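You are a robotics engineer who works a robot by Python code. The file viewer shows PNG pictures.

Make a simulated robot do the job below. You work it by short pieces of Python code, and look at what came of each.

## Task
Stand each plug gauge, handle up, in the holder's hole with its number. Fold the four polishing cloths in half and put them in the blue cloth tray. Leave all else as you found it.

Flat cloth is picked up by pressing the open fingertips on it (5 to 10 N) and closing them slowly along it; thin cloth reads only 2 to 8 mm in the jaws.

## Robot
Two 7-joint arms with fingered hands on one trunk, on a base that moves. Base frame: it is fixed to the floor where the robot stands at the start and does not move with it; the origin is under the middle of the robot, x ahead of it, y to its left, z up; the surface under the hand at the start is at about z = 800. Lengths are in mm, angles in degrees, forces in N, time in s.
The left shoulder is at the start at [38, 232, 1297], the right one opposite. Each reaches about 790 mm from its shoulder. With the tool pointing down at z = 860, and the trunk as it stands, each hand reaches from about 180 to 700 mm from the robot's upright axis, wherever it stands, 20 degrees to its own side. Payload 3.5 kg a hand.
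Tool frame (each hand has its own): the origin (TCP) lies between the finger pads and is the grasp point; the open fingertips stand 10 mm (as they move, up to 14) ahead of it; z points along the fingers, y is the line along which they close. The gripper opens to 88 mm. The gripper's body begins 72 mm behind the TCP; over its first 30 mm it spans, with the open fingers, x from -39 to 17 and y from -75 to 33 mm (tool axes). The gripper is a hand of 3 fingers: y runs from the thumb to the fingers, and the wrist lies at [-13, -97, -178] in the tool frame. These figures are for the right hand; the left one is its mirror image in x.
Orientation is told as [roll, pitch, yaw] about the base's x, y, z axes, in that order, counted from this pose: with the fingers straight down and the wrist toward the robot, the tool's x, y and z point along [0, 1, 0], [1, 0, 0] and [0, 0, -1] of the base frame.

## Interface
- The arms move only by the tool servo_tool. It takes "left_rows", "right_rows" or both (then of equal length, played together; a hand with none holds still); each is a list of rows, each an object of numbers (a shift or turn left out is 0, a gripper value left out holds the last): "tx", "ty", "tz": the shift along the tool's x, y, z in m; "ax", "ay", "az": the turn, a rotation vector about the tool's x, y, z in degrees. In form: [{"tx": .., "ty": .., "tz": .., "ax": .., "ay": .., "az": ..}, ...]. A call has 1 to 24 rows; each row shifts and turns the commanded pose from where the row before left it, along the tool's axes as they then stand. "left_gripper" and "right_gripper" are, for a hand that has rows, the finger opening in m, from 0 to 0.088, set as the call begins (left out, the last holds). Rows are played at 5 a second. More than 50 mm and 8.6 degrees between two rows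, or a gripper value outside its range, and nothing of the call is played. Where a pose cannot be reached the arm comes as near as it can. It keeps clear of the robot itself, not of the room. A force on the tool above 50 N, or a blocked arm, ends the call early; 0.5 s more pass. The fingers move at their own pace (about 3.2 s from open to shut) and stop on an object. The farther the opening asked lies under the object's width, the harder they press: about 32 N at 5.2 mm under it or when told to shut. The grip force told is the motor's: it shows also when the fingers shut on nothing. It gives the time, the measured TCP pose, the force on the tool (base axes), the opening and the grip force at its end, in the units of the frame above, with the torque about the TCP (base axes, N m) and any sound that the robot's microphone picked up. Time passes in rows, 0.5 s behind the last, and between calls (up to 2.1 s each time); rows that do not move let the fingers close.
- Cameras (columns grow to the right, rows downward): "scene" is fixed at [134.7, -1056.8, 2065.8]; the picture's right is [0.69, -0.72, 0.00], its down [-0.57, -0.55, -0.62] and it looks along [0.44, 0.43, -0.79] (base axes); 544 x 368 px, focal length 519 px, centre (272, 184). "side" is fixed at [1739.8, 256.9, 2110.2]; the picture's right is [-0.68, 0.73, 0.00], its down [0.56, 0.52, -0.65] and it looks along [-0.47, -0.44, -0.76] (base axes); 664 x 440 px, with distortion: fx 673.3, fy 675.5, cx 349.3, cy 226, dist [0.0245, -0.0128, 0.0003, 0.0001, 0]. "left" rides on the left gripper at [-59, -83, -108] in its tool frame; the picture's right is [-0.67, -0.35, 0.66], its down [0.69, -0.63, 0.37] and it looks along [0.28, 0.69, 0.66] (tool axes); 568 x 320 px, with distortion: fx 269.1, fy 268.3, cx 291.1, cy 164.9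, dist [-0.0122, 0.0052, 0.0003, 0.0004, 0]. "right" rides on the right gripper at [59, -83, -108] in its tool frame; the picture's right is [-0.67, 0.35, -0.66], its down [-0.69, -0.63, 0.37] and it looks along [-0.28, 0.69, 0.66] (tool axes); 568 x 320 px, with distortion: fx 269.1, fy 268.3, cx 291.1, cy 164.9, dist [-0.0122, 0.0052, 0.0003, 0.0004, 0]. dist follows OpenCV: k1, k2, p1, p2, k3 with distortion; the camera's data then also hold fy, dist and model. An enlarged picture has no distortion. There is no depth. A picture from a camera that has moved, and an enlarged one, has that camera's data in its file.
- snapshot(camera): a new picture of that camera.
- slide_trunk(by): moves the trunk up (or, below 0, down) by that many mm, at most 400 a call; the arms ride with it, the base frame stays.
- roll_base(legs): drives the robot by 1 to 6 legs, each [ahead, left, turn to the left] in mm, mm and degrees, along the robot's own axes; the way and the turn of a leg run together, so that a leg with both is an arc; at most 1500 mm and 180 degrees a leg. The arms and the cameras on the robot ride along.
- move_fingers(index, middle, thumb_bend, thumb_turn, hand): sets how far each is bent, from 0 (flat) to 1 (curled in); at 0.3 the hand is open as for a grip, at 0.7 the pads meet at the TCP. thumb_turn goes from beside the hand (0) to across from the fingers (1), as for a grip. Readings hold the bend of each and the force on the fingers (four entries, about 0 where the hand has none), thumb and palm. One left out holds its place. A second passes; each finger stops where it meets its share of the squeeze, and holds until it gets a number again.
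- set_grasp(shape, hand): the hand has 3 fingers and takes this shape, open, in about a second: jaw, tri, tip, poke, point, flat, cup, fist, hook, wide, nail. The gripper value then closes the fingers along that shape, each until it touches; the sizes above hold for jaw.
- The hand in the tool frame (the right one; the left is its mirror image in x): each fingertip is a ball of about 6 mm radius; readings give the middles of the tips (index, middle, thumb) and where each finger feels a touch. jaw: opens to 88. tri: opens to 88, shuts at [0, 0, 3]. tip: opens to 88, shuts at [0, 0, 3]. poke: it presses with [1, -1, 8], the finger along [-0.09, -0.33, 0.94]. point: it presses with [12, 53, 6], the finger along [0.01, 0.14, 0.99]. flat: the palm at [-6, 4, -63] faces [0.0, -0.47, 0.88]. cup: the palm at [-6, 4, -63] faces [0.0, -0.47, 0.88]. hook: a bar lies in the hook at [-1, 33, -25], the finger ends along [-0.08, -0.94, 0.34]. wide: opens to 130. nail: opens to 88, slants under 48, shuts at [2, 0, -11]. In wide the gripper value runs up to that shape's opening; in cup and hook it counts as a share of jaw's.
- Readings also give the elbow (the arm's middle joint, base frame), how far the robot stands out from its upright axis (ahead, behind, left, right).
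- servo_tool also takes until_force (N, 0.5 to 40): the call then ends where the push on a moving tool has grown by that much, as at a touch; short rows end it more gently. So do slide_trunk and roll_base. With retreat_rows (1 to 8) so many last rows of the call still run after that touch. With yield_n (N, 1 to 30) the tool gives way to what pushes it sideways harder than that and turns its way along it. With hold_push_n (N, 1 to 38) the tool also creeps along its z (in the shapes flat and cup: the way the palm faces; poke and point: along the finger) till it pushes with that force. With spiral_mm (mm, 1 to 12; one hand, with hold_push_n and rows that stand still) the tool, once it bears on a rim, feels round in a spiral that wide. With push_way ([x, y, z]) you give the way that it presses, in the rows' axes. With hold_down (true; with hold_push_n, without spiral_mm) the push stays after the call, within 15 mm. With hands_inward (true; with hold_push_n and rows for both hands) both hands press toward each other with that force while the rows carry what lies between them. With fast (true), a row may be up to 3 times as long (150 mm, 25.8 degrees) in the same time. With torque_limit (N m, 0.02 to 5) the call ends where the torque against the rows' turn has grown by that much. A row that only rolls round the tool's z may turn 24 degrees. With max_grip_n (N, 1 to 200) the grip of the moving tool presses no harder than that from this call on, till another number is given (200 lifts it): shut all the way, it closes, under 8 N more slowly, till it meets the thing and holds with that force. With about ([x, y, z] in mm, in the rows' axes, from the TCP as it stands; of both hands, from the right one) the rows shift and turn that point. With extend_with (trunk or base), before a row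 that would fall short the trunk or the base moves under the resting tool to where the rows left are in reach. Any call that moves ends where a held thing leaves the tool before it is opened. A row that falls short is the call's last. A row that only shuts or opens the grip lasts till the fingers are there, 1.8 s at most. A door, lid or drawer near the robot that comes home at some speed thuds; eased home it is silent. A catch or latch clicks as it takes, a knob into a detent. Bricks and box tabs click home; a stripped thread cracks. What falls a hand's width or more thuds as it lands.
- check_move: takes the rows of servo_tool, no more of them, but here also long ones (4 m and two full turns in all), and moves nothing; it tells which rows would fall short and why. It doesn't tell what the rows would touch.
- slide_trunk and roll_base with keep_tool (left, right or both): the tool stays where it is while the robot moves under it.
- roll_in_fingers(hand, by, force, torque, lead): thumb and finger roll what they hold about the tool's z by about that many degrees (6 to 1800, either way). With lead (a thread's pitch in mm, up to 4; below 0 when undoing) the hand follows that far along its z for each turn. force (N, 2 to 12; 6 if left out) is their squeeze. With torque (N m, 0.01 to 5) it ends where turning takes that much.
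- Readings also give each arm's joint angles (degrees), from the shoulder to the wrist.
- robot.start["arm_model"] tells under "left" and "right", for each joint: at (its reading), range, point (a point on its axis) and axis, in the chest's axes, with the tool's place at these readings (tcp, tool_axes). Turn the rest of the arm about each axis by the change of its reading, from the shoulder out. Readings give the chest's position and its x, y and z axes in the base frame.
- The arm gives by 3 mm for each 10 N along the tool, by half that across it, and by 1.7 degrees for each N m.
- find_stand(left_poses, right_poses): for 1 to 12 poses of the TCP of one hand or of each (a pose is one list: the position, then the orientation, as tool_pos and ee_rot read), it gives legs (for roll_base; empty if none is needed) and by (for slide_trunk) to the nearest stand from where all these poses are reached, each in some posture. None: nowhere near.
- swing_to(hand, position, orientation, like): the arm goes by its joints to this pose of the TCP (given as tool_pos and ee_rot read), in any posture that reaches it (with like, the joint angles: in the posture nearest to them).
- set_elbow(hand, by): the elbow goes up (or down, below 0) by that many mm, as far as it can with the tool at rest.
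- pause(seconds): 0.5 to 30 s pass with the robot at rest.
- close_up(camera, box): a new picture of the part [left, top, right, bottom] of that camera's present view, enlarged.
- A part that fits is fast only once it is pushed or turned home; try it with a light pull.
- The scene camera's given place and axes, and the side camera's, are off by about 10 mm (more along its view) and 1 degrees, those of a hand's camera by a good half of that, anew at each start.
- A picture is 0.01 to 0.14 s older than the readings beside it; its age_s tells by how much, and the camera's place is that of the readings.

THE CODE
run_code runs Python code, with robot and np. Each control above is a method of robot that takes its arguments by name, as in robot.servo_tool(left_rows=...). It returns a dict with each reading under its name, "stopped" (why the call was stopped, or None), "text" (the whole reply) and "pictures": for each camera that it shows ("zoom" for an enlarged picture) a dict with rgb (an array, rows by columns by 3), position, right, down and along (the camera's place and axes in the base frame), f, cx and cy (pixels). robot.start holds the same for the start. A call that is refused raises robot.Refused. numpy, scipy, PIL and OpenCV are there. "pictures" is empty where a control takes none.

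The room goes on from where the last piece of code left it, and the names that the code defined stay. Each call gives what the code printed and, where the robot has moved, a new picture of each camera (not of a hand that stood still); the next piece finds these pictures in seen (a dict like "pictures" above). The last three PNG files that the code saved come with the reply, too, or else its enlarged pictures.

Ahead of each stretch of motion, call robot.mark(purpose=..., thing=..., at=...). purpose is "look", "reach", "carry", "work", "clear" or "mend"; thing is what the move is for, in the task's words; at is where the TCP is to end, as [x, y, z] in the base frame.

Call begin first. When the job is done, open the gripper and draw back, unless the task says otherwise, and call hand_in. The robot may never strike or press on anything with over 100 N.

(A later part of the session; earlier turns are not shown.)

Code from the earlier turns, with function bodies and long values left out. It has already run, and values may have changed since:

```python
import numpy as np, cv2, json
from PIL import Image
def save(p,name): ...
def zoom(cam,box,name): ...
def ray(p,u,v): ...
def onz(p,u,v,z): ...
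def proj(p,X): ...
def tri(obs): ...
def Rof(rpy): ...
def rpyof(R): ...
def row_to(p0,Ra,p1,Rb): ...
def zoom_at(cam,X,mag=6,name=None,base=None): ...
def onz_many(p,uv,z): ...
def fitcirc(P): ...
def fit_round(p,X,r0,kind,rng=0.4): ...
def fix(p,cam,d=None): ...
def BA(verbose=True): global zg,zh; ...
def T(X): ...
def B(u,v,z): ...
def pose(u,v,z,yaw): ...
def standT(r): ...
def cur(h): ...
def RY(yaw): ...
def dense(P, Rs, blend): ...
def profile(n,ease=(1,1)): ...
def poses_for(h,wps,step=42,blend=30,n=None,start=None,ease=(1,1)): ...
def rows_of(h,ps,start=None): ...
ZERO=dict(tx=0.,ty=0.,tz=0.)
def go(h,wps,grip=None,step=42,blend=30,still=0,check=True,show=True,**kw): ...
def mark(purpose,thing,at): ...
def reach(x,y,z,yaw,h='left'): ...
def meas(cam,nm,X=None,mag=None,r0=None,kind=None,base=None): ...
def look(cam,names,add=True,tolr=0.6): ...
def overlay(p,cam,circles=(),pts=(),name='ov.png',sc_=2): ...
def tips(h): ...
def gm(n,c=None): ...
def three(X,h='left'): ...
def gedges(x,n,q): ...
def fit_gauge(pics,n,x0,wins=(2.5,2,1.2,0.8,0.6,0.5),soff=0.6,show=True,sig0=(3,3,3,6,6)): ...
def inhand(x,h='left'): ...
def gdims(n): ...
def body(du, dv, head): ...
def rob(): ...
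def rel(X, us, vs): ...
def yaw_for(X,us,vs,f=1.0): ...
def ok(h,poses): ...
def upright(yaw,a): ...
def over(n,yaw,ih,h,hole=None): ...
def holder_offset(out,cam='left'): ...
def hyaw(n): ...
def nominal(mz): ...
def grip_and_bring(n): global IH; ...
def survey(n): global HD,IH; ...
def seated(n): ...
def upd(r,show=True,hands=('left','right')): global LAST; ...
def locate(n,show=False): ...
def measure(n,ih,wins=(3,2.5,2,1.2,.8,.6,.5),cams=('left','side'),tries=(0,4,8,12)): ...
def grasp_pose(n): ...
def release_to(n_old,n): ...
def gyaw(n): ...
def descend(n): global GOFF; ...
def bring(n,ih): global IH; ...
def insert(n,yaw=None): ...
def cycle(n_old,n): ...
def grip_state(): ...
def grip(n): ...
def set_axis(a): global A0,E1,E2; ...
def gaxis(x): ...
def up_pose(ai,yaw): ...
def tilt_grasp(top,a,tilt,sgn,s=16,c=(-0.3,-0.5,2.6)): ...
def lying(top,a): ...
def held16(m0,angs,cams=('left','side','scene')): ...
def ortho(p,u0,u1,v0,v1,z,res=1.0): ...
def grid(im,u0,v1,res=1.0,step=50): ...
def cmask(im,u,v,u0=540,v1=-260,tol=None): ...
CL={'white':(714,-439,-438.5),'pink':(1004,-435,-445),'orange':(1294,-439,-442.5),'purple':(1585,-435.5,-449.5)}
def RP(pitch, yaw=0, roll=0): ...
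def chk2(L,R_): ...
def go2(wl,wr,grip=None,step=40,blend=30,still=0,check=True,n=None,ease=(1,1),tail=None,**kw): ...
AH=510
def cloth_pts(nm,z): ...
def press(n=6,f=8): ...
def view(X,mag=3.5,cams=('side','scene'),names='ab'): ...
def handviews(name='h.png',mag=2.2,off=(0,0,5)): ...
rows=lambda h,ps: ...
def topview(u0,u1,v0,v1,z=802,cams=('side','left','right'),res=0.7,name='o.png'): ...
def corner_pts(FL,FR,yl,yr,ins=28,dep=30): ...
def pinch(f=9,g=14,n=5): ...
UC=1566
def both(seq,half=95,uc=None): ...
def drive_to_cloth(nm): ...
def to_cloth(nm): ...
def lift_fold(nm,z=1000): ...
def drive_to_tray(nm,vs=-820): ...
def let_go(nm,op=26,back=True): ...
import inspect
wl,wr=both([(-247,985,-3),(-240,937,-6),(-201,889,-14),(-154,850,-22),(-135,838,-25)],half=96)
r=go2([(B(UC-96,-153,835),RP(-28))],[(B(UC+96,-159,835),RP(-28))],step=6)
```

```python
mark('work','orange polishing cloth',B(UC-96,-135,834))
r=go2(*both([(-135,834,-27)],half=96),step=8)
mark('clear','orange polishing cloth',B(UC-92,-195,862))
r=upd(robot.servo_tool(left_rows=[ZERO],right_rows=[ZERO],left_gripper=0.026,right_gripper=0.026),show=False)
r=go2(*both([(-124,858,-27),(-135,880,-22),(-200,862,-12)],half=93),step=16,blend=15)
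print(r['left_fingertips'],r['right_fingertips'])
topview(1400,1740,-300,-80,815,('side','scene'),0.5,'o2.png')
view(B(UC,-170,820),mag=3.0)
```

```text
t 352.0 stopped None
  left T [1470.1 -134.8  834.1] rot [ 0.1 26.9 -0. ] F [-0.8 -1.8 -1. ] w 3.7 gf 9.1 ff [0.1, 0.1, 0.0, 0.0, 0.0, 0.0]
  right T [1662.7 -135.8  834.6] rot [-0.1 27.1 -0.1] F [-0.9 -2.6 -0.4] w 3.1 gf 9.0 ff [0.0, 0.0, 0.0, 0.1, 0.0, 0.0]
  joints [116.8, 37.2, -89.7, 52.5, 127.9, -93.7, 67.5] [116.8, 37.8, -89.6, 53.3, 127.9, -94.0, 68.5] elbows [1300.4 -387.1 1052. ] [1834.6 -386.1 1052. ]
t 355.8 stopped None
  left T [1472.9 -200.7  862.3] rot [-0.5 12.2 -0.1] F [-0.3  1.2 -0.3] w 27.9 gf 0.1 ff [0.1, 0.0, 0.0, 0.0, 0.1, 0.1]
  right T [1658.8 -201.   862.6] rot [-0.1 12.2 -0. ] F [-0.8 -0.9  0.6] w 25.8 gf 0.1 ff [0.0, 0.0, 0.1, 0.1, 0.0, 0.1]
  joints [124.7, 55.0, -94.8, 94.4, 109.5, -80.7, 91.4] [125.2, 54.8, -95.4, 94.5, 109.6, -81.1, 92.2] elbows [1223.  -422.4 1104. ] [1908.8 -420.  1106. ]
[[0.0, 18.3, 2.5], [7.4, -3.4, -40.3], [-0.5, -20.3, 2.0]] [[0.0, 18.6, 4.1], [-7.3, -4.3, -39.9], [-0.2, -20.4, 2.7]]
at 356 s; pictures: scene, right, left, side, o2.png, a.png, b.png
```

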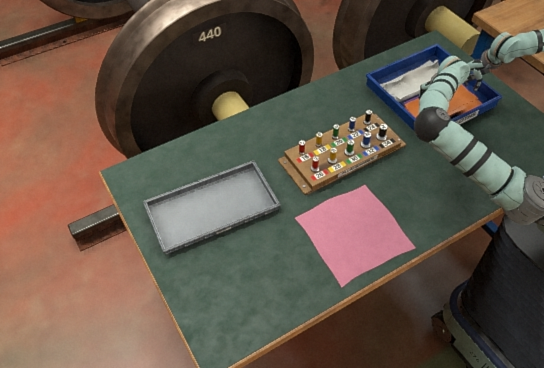

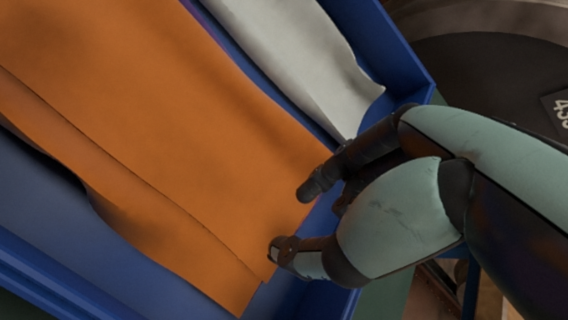

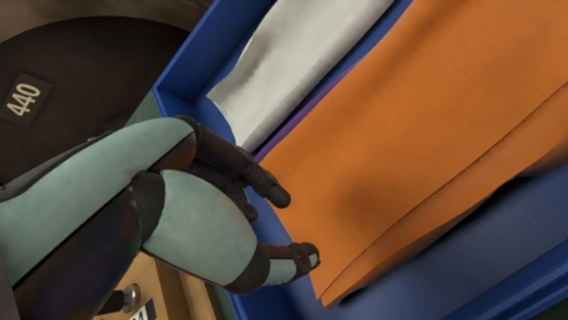

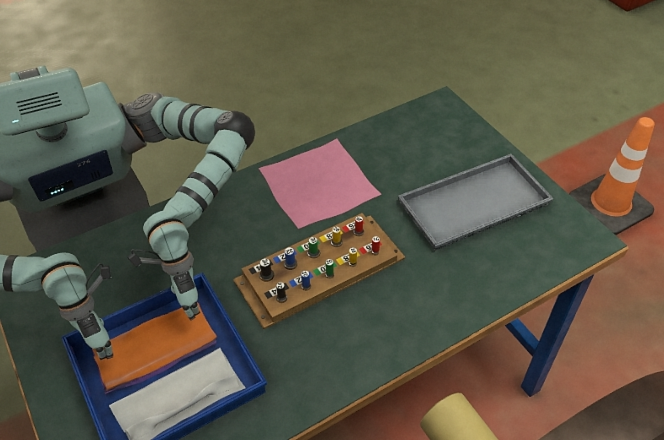

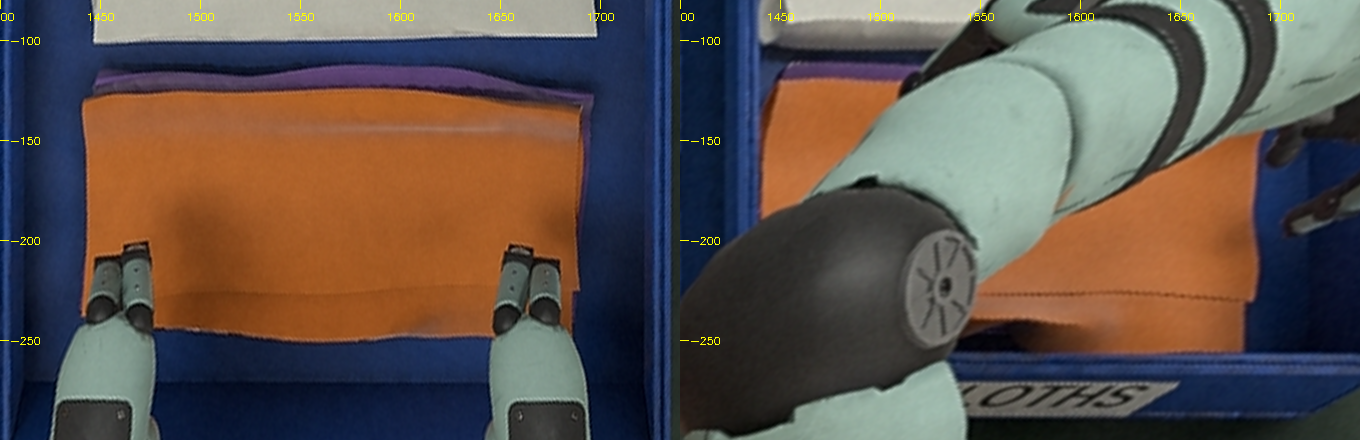

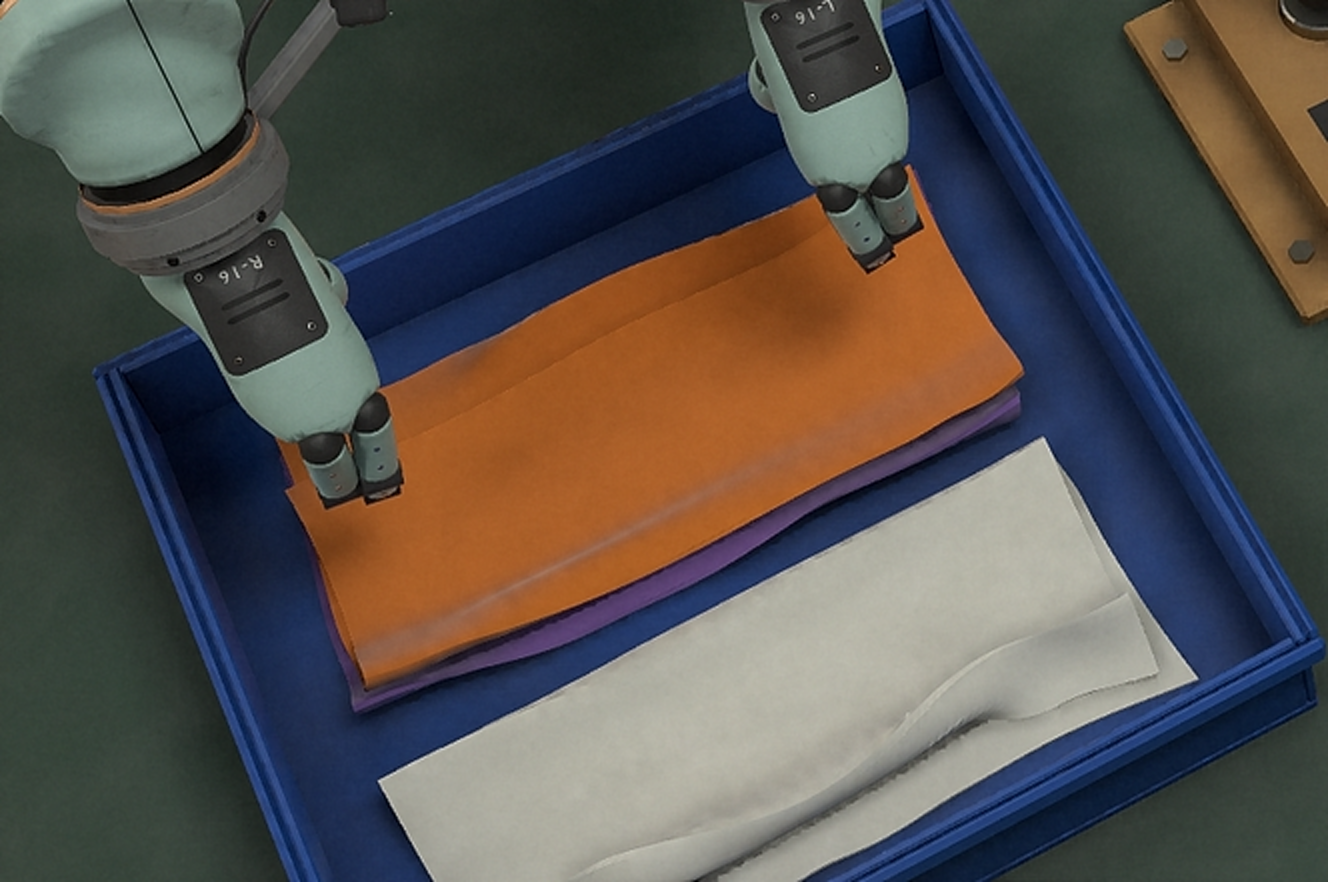

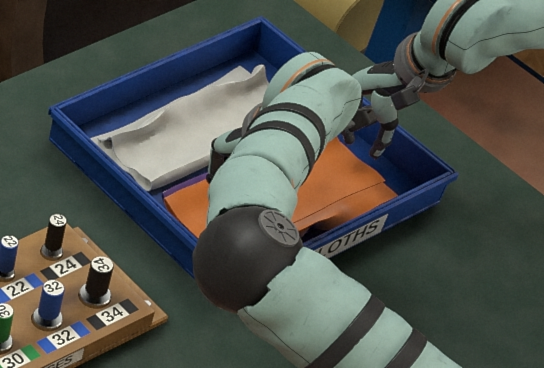

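```python
topview(1410,1730,-290,-100,815,('left','right'),0.45,'o1.png')
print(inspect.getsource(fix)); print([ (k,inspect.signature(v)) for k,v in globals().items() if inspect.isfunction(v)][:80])
```

```text
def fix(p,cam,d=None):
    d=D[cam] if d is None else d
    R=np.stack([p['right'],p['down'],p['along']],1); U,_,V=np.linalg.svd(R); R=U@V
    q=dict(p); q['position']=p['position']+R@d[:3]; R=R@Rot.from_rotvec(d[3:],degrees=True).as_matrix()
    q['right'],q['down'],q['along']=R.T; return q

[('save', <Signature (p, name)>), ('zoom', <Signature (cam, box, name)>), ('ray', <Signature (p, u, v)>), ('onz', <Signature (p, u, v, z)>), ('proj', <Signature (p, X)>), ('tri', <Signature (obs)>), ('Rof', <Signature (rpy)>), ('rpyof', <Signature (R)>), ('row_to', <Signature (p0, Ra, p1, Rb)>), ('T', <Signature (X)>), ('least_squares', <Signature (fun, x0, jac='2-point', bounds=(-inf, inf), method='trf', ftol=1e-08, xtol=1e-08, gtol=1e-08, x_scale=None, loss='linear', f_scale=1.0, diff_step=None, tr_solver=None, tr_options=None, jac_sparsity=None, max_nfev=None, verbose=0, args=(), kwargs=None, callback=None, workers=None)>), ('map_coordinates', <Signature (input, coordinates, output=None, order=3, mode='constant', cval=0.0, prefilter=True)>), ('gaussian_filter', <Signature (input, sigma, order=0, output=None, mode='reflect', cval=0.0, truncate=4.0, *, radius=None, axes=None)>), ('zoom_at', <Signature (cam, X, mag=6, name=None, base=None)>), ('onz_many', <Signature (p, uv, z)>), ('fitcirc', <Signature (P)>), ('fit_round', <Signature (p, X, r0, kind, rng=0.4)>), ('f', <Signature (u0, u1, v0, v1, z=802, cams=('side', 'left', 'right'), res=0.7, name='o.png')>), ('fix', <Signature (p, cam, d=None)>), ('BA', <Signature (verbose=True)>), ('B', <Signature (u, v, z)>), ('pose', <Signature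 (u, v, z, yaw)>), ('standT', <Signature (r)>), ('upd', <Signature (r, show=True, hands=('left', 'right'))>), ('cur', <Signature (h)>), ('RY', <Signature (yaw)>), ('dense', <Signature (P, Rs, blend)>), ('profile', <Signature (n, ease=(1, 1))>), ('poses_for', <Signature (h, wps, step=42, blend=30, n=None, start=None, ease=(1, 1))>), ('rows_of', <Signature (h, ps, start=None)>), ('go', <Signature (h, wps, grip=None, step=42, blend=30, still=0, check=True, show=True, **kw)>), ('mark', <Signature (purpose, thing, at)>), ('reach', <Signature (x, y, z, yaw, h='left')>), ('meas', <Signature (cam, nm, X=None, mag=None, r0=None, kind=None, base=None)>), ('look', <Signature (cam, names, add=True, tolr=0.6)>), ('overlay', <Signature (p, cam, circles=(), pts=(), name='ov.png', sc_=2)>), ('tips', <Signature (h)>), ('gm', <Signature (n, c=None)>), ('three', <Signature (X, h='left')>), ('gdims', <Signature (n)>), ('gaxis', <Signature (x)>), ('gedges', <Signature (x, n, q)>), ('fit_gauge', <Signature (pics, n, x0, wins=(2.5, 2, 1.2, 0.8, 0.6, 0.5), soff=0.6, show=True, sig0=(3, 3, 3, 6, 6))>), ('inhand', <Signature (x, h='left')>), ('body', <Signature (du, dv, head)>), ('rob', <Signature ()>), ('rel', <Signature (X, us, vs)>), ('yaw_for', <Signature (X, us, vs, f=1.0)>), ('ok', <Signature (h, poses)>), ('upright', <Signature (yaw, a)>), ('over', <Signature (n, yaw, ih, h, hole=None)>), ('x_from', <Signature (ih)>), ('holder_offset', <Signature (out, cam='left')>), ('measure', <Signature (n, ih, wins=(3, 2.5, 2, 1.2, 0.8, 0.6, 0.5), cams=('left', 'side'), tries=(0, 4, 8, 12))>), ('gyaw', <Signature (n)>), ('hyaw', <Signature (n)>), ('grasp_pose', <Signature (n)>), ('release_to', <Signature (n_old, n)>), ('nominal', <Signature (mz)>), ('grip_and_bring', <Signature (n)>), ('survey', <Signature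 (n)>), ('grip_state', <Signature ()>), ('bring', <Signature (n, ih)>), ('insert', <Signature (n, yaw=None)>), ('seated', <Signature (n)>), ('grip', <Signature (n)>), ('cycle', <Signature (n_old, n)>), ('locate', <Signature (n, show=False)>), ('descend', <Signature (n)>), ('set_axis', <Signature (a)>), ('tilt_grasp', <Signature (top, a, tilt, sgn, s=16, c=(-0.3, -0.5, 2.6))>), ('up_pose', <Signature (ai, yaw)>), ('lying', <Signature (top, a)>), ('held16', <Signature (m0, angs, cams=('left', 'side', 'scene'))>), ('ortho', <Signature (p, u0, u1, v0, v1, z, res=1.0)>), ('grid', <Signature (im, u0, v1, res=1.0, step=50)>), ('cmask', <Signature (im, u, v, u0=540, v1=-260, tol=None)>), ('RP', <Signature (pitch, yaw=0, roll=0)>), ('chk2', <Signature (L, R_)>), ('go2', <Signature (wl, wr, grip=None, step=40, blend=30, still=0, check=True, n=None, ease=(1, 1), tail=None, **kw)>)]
at 356 s; pictures: o1.png
```

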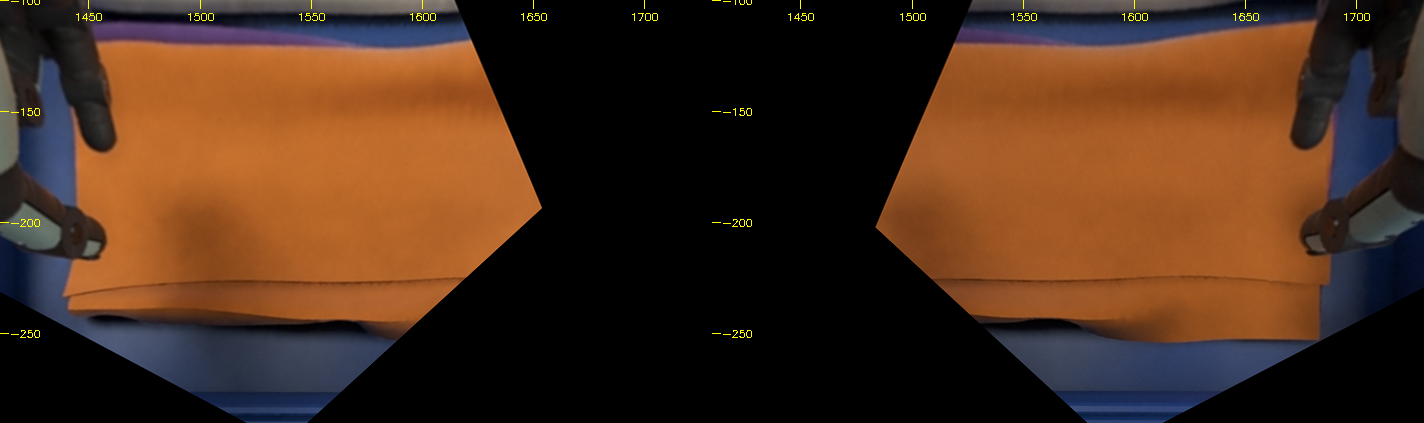

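```python
mark('work','orange polishing cloth',B(1648,-231,828))
r=go('right',[(B(1648,-211,836),RP(-12)),(B(1648,-212,828),RP(-12)),(B(1648,-231,828),RP(-12))],step=7,blend=4)
print(r['right_fingertips'])
topview(1410,1730,-290,-100,815,('left','right'),0.45,'o1.png')
topview(1400,1740,-300,-80,815,('side','scene'),0.5,'o2.png')
```

```text
t 358.1 stopped None
  right T [1648.  -230.1  828. ] rot [-0.1 11.8 -0. ] F [-1.  -1.2 -0.4] w 25.8 gf 0.1 ff [0.0, 0.1, 0.0, 0.0, 0.0, 0.0]
[[0.0, 18.6, 4.1], [-7.3, -4.3, -39.9], [-0.2, -20.4, 2.7]]
at 358 s; pictures: scene, right, side, o1.png, o2.png
```

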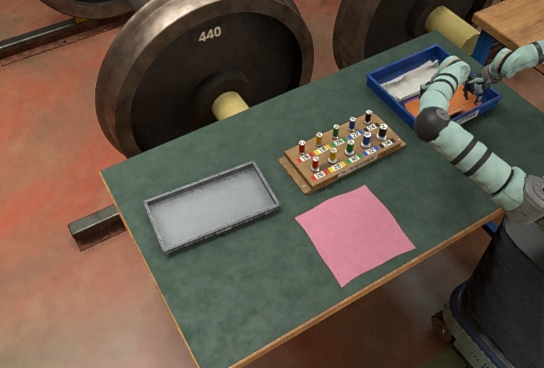

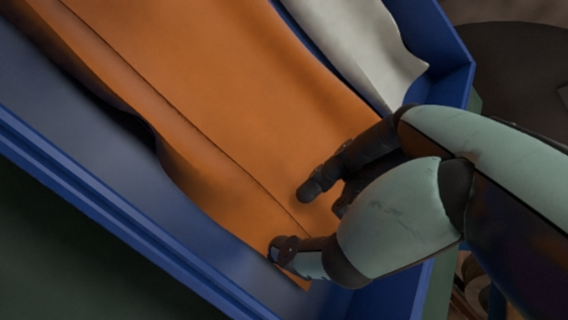

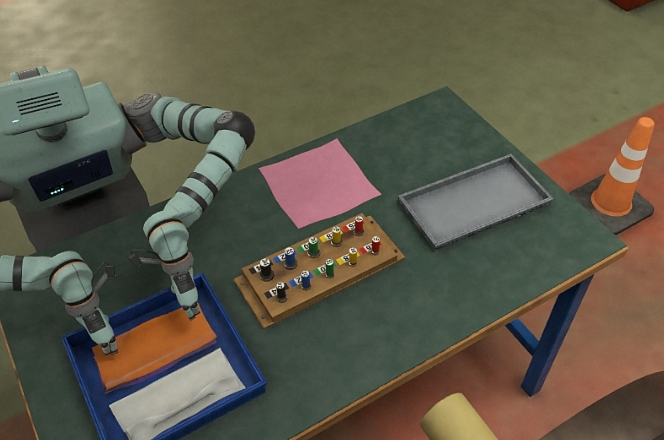

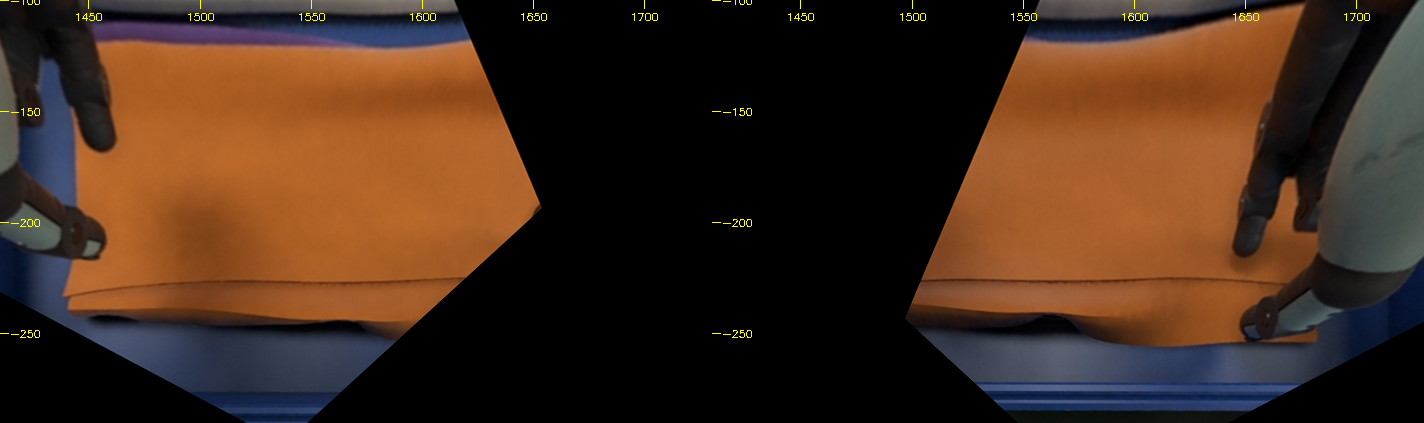

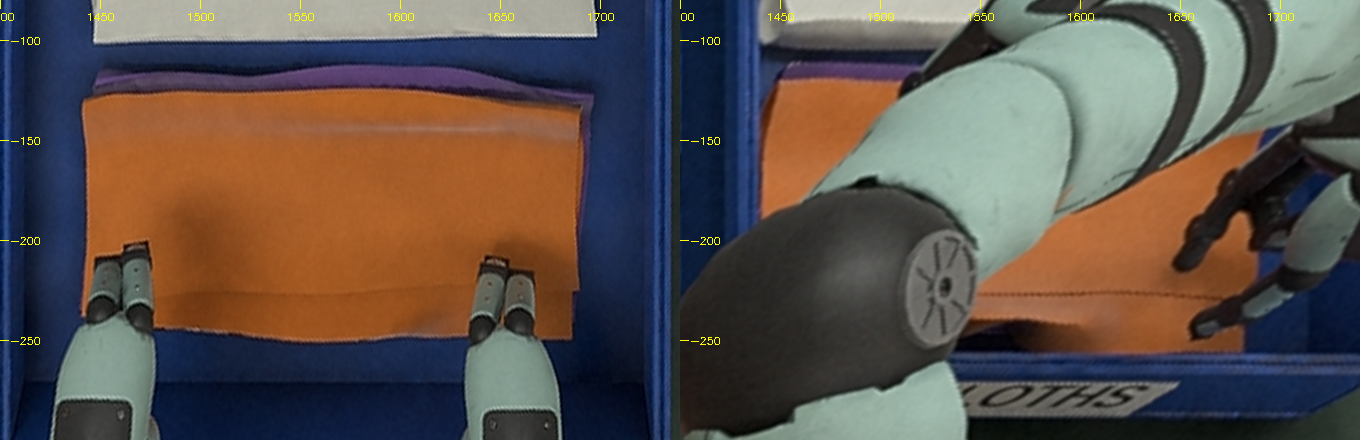

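```python
mark('work','orange polishing cloth',B(1648,-247,825))
r=go('right',[(B(1648,-230,825),RP(-12))],step=3,still=2)
print(r['right_fingertips'])
p,R=cur('right'); b=fix(robot.snapshot(camera='right')['pictures']['right'],'right'); zoom_at('right',p+R@np.array([0,18,8]),mag=4,base=b,name='h.png')
```

```text
t 359.0 stopped None
  right T [1647.8 -229.9  824.6] rot [-0.1 11.9 -0. ] F [-0.3 -2.   0.1] w 25.8 gf 0.0 ff [0.0, 0.0, 0.0, 0.0, 0.1, 0.0]
[[0.0, 18.6, 4.1], [-7.3, -4.3, -39.9], [-0.2, -20.4, 2.7]]
at 359 s; pictures: scene, right, side, h.png.png
```

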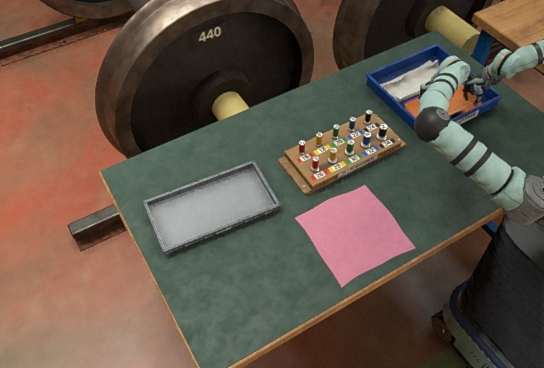

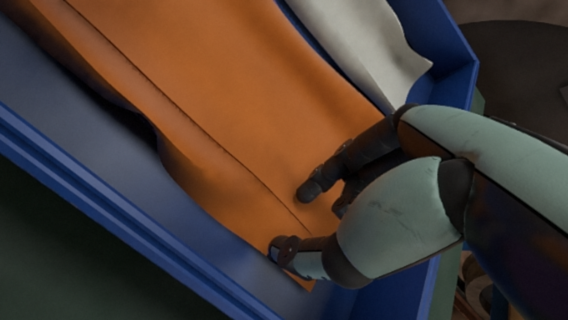

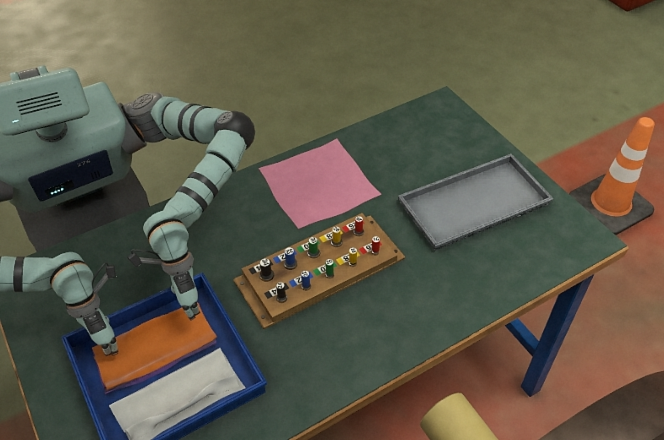

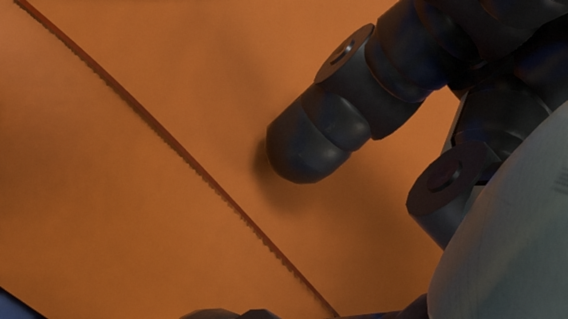

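```python
def tcp_for(u,v,z,pt,off=(0,18.6,4.1)):
    R=RP(pt); return (B(u,v,z)-R@np.array(off),R)
p,R=cur('right'); print(T(p+R@np.array([0,18.6,4.1])))
w=[tcp_for(1648,-213.5,815.2,-13),tcp_for(1648,-230,815.0,-22)]
print([T(x[0]) for x in w])
mark('work','orange polishing cloth',w[-1][0])
r=go('right',w,step=4,blend=1)
topview(1410,1730,-290,-100,813,('left','right'),0.45,'o1.png')
topview(1400,1740,-300,-80,813,('side','scene'),0.5,'o2.png')
```

```text
[1647.8 -212.6  816.8]
[array([1648. , -230.7,  823.4]), array([1648. , -245.7,  825.8])]
t 362.6 stopped None
  right T [1647.3 -245.7  826.2] rot [ 0.4 22.   0.1] F [ 0.4 -0.3 -0.3] w 26.5 gf 0.0 ff [0.0, 0.0, 0.1, 0.1, 0.1, 0.1]
at 363 s; pictures: scene, right, side, o1.png, o2.png
```

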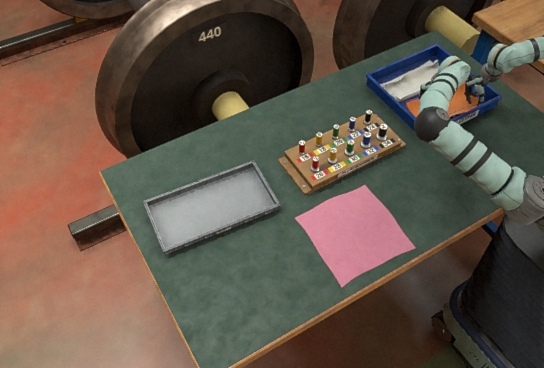

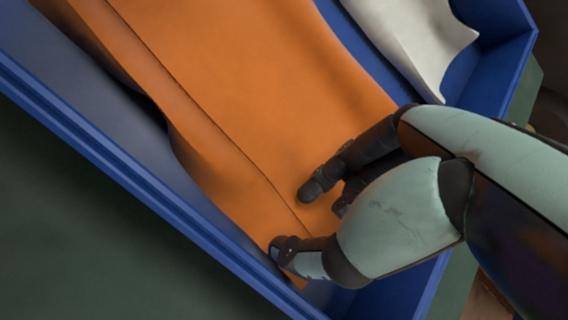

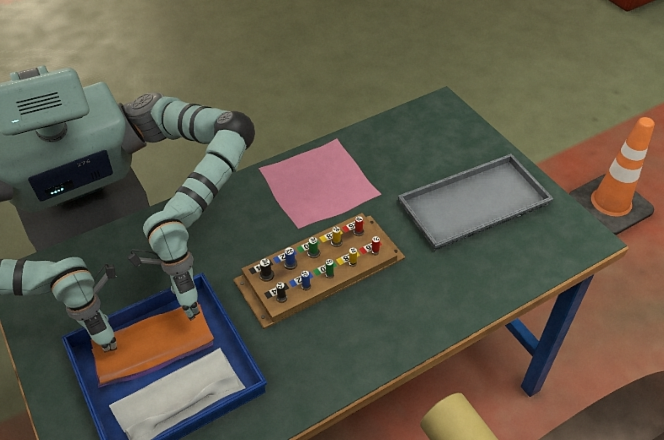

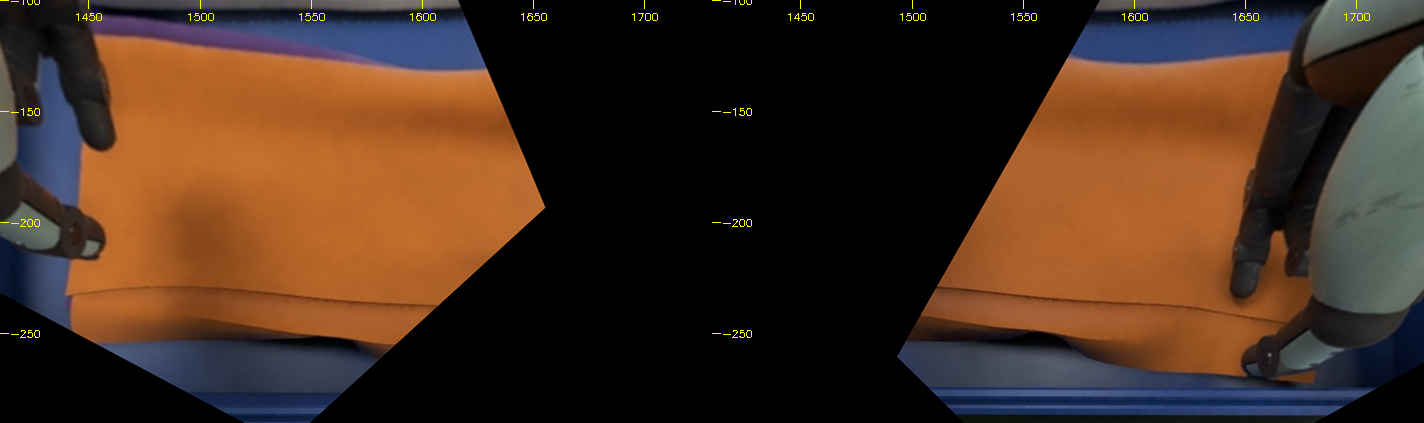

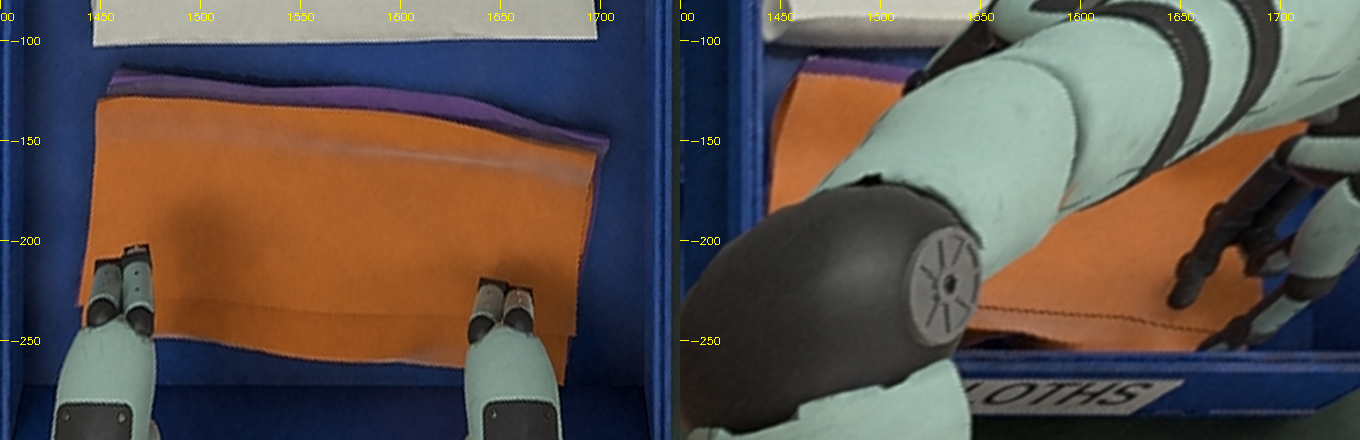

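```python
w=[tcp_for(1648,-211,815.0,-18)]
mark('mend','orange polishing cloth',w[-1][0])
r=go('right',w,step=6)
topview(1410,1730,-290,-100,813,('left','right'),0.45,'o1.png')
u0,v0,h0=rob(); pl,Rl=cur('left'); pr,Rr_=cur('right')
mark('clear','orange polishing cloth',B(u0-95,v0+AH,930))
r=go2([(pl+[0,0,35],Rl),(B(u0-95,v0+AH,930),RP(0))],[(pr+[0,0,70],Rr_),(B(u0+95,v0+AH,930),RP(0))],step=24,blend=30,grip=44)
topview(1380,1760,-310,70,813,('side','scene'),0.6,'o2.png')
view(B(UC,-120,820),mag=3.0,cams=('scene',),names='b')
```

```text
t 364.4 stopped None
  right T [1648.8 -227.8  824.9] rot [-0.3 18.5 -0.1] F [-0.8 -3.3  1.2] w 26.2 gf 0.1 ff [0.0, 0.0, 0.0, 0.0, 0.1, 0.1]
t 366.8 stopped None
  left T [1473.9 -316.3  929.2] rot [ 0.4 -0.3 -0. ] F [-0.5  1.3 -0.5] w 43.2 gf 0.1 ff [0.0, 0.0, 0.0, 0.0, 0.0, 0.1]
  right T [1663.9 -317.3  928.9] rot [-0.1 -0.2 -0. ] F [-0.7 -0.8 -0.4] w 44.2 gf 0.0 ff [0.0, 0.1, 0.0, 0.0, 0.0, 0.1]
  joints [140.7, 66.0, -96.7, 127.6, 105.5, -88.6, 119.7] [139.6, 67.4, -95.7, 128.4, 105.6, -89.4, 119.9] elbows [1187.1 -477.7 1170. ] [1952.2 -476.7 1166. ]
at 367 s; pictures: scene, right, left, side, o1.png, o2.png, b.png
```

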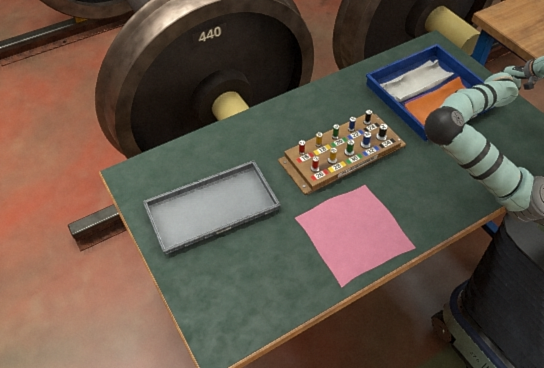

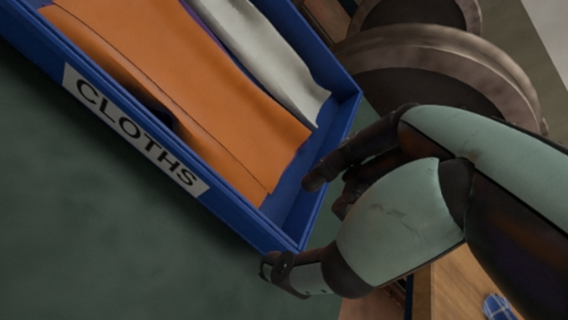

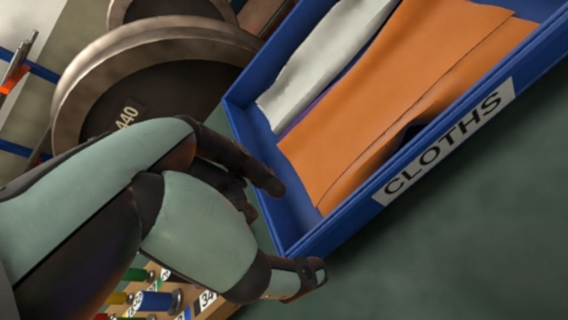

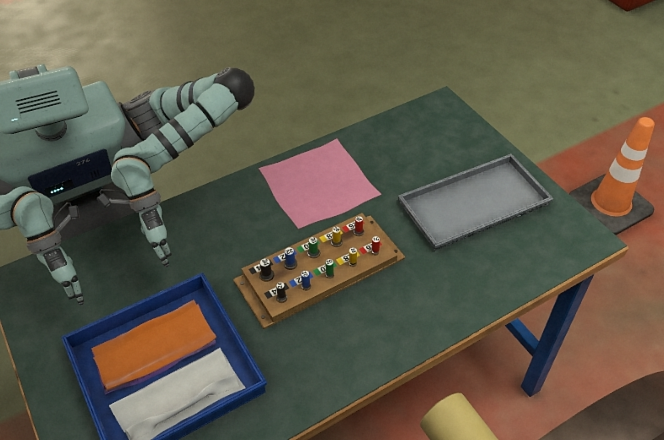

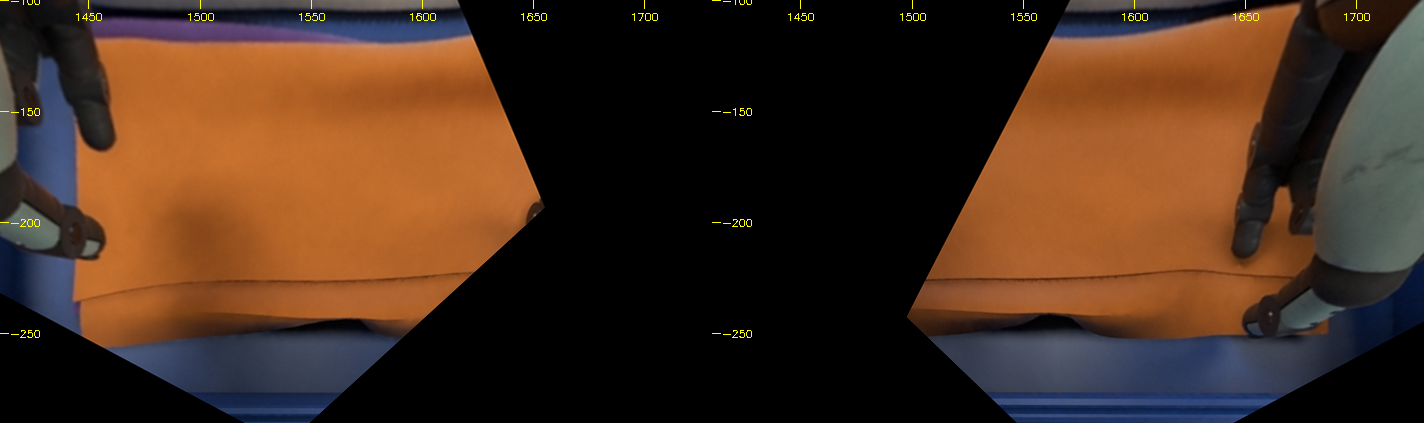

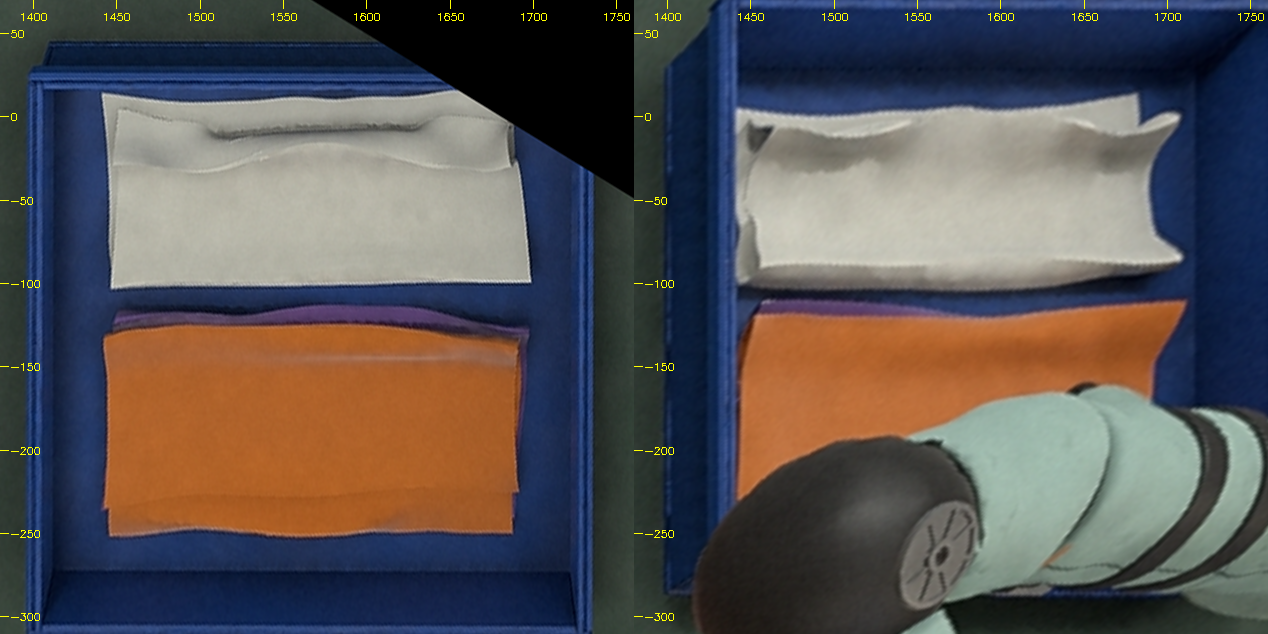

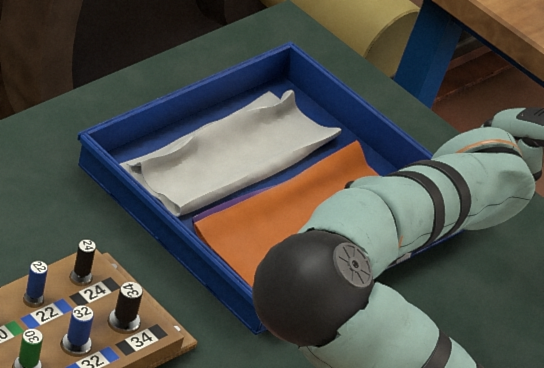

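```python
ims=[]
for h in ('left','right'):
    b=fix(robot.snapshot(camera=h)['pictures'][h],h); ims.append(np.array(Image.fromarray(zoom_at(h,B(1560,-243,815),mag=3.0,base=b)['rgb']).resize((852,480))))
Image.fromarray(np.concatenate(ims,1)).save('h.png')
topview(840,1170,-600,-280,802,('side','scene'),0.5,'o2.png')
```

```text
at 367 s; pictures: h.png, o2.png
```

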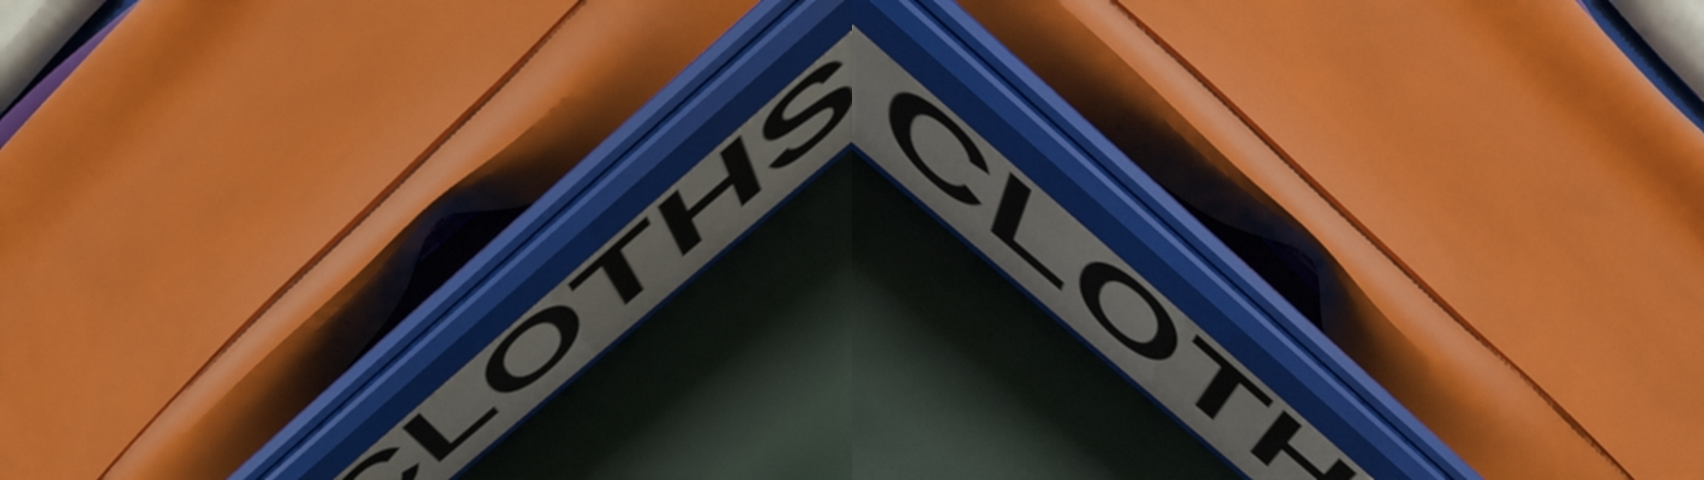

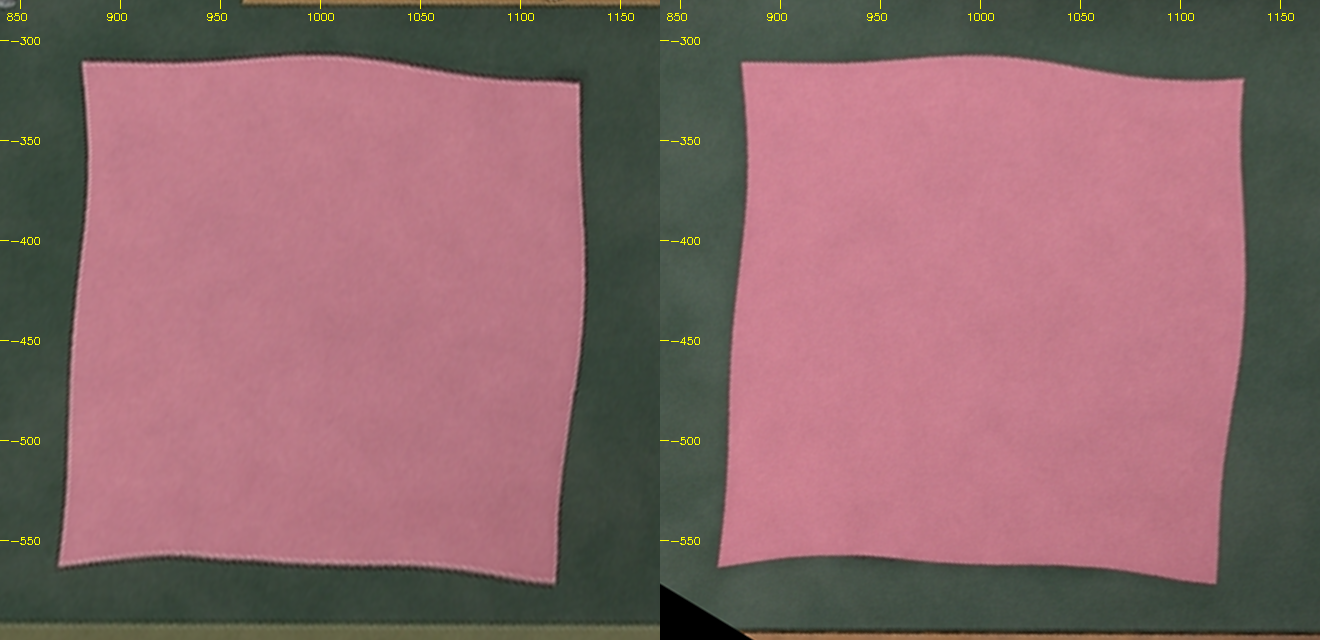

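```python
CL['pink']=(1004,-443,-452.5); OPEN=46
drive_to_cloth('pink')
a,b,Q=cloth_pts('pink',814); print(T(a),T(b))
mark('reach','pink polishing cloth',a)
to_cloth('pink'); r=press(6,10)
topview(840,1170,-600,-280,802,('side',),0.5,'o2.png')
```

```text
stand (np.float64(1015.2245226812138), np.float64(-947.659442282248), 74.6) None
[ 909.1 -443.2  814. ] [1098.9 -452.3  814. ]
t 372.4 stopped None
  left T [ 909.1 -443.2  813.6] rot [ 0.1  0.1 -2.6] F [0.6 0.2 1. ] w 44.5 gf 0.0 ff [0.0, 0.0, 0.0, 0.0, 0.0, 0.0]
  right T [1099.  -451.7  813.4] rot [ 0.  -0.1 -2.6] F [ 0.6 -0.6  2.1] w 45.2 gf 0.1 ff [0.0, 0.0, 0.0, 0.0, 0.0, 0.0]
  joints [124.0, 64.3, -101.4, 133.0, 81.2, -83.7, 127.2] [126.9, 57.2, -102.3, 131.6, 85.4, -88.6, 138.0] elbows [ 628.7 -569.1 1105. ] [1368.3 -558.3 1114. ]
t 374.1 stopped None
  left T [ 909.4 -444.1  811.1] rot [ 0.1 -0.1 -2.6] F [-1.4  0.7 11.3] w 46.2 gf 0.0 ff [0.0, 0.1, 0.1, 0.0, 0.0, 0.1]
  right T [1098.9 -452.1  810.8] rot [ 0.1 -0.2 -2.5] F [ 0.8  0.  11.2] w 46.2 gf 0.1 ff [0.0, 0.1, 0.0, 0.0, 0.1, 0.0]
[[0.1, 29.1, 4.3], [7.4, -3.4, -40.3], [0.6, -29.3, 3.0]] [[-0.6, 29.4, 3.3], [-7.3, -4.3, -39.9], [0.1, -29.9, 2.6]] None None
at 374 s; pictures: scene, right, left, side, o2.png
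```

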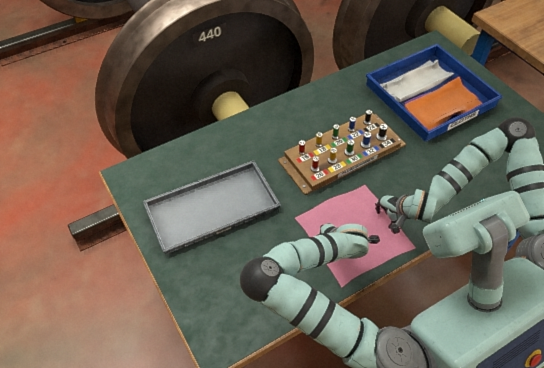

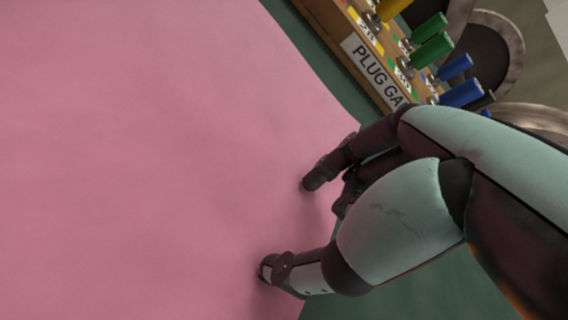

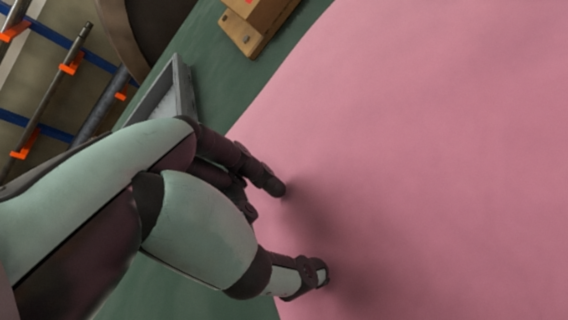

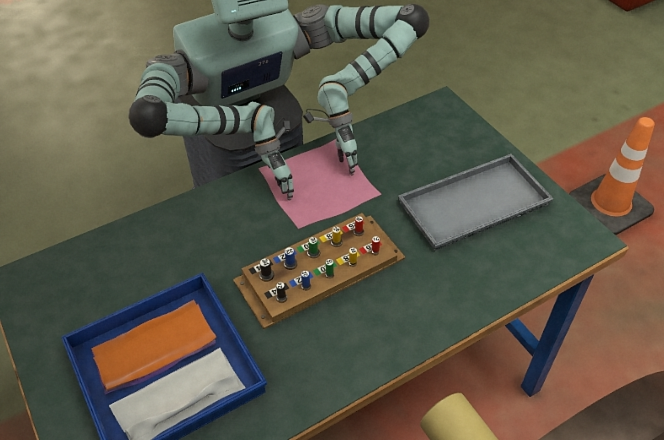

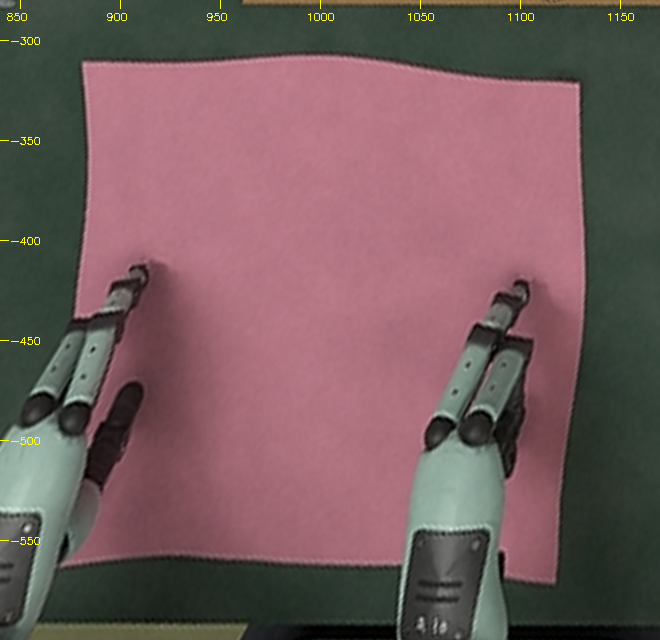

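```python
mark('work','pink polishing cloth',cur('left')[0])
r=pinch(n=4)
topview(840,1170,-600,-280,802,('side',),0.5,'o2.png')
handviews(mag=3)
```

```text
t 377.4 stopped None
  left T [ 910.2 -443.3  810.1] rot [ 0.  -0.1 -2.6] F [ 0.5  1.1 11.2] w 7.5 gf 14.1 ff [0.0, 0.0, 0.1, 0.0, 0.0, 0.1]
  right T [1098.5 -452.9  810.4] rot [ 0.2 -0.2 -2.5] F [-1.4 -1.5  8.9] w 7.5 gf 14.3 ff [0.1, 0.0, 0.0, 0.0, 0.0, 0.0]
[[-0.6, 2.6, 2.0], [7.1, -2.0, -49.0], [0.1, -8.6, 1.2]] [[4.0, 4.1, 1.3], [-6.3, -1.6, -48.7], [0.9, -7.9, 0.1]] [0.71, 1.0, 0.65, 1.0] [0.71, 1.0, 0.66, 1.0]
at 378 s; pictures: scene, right, left, side, o2.png, h.png
```

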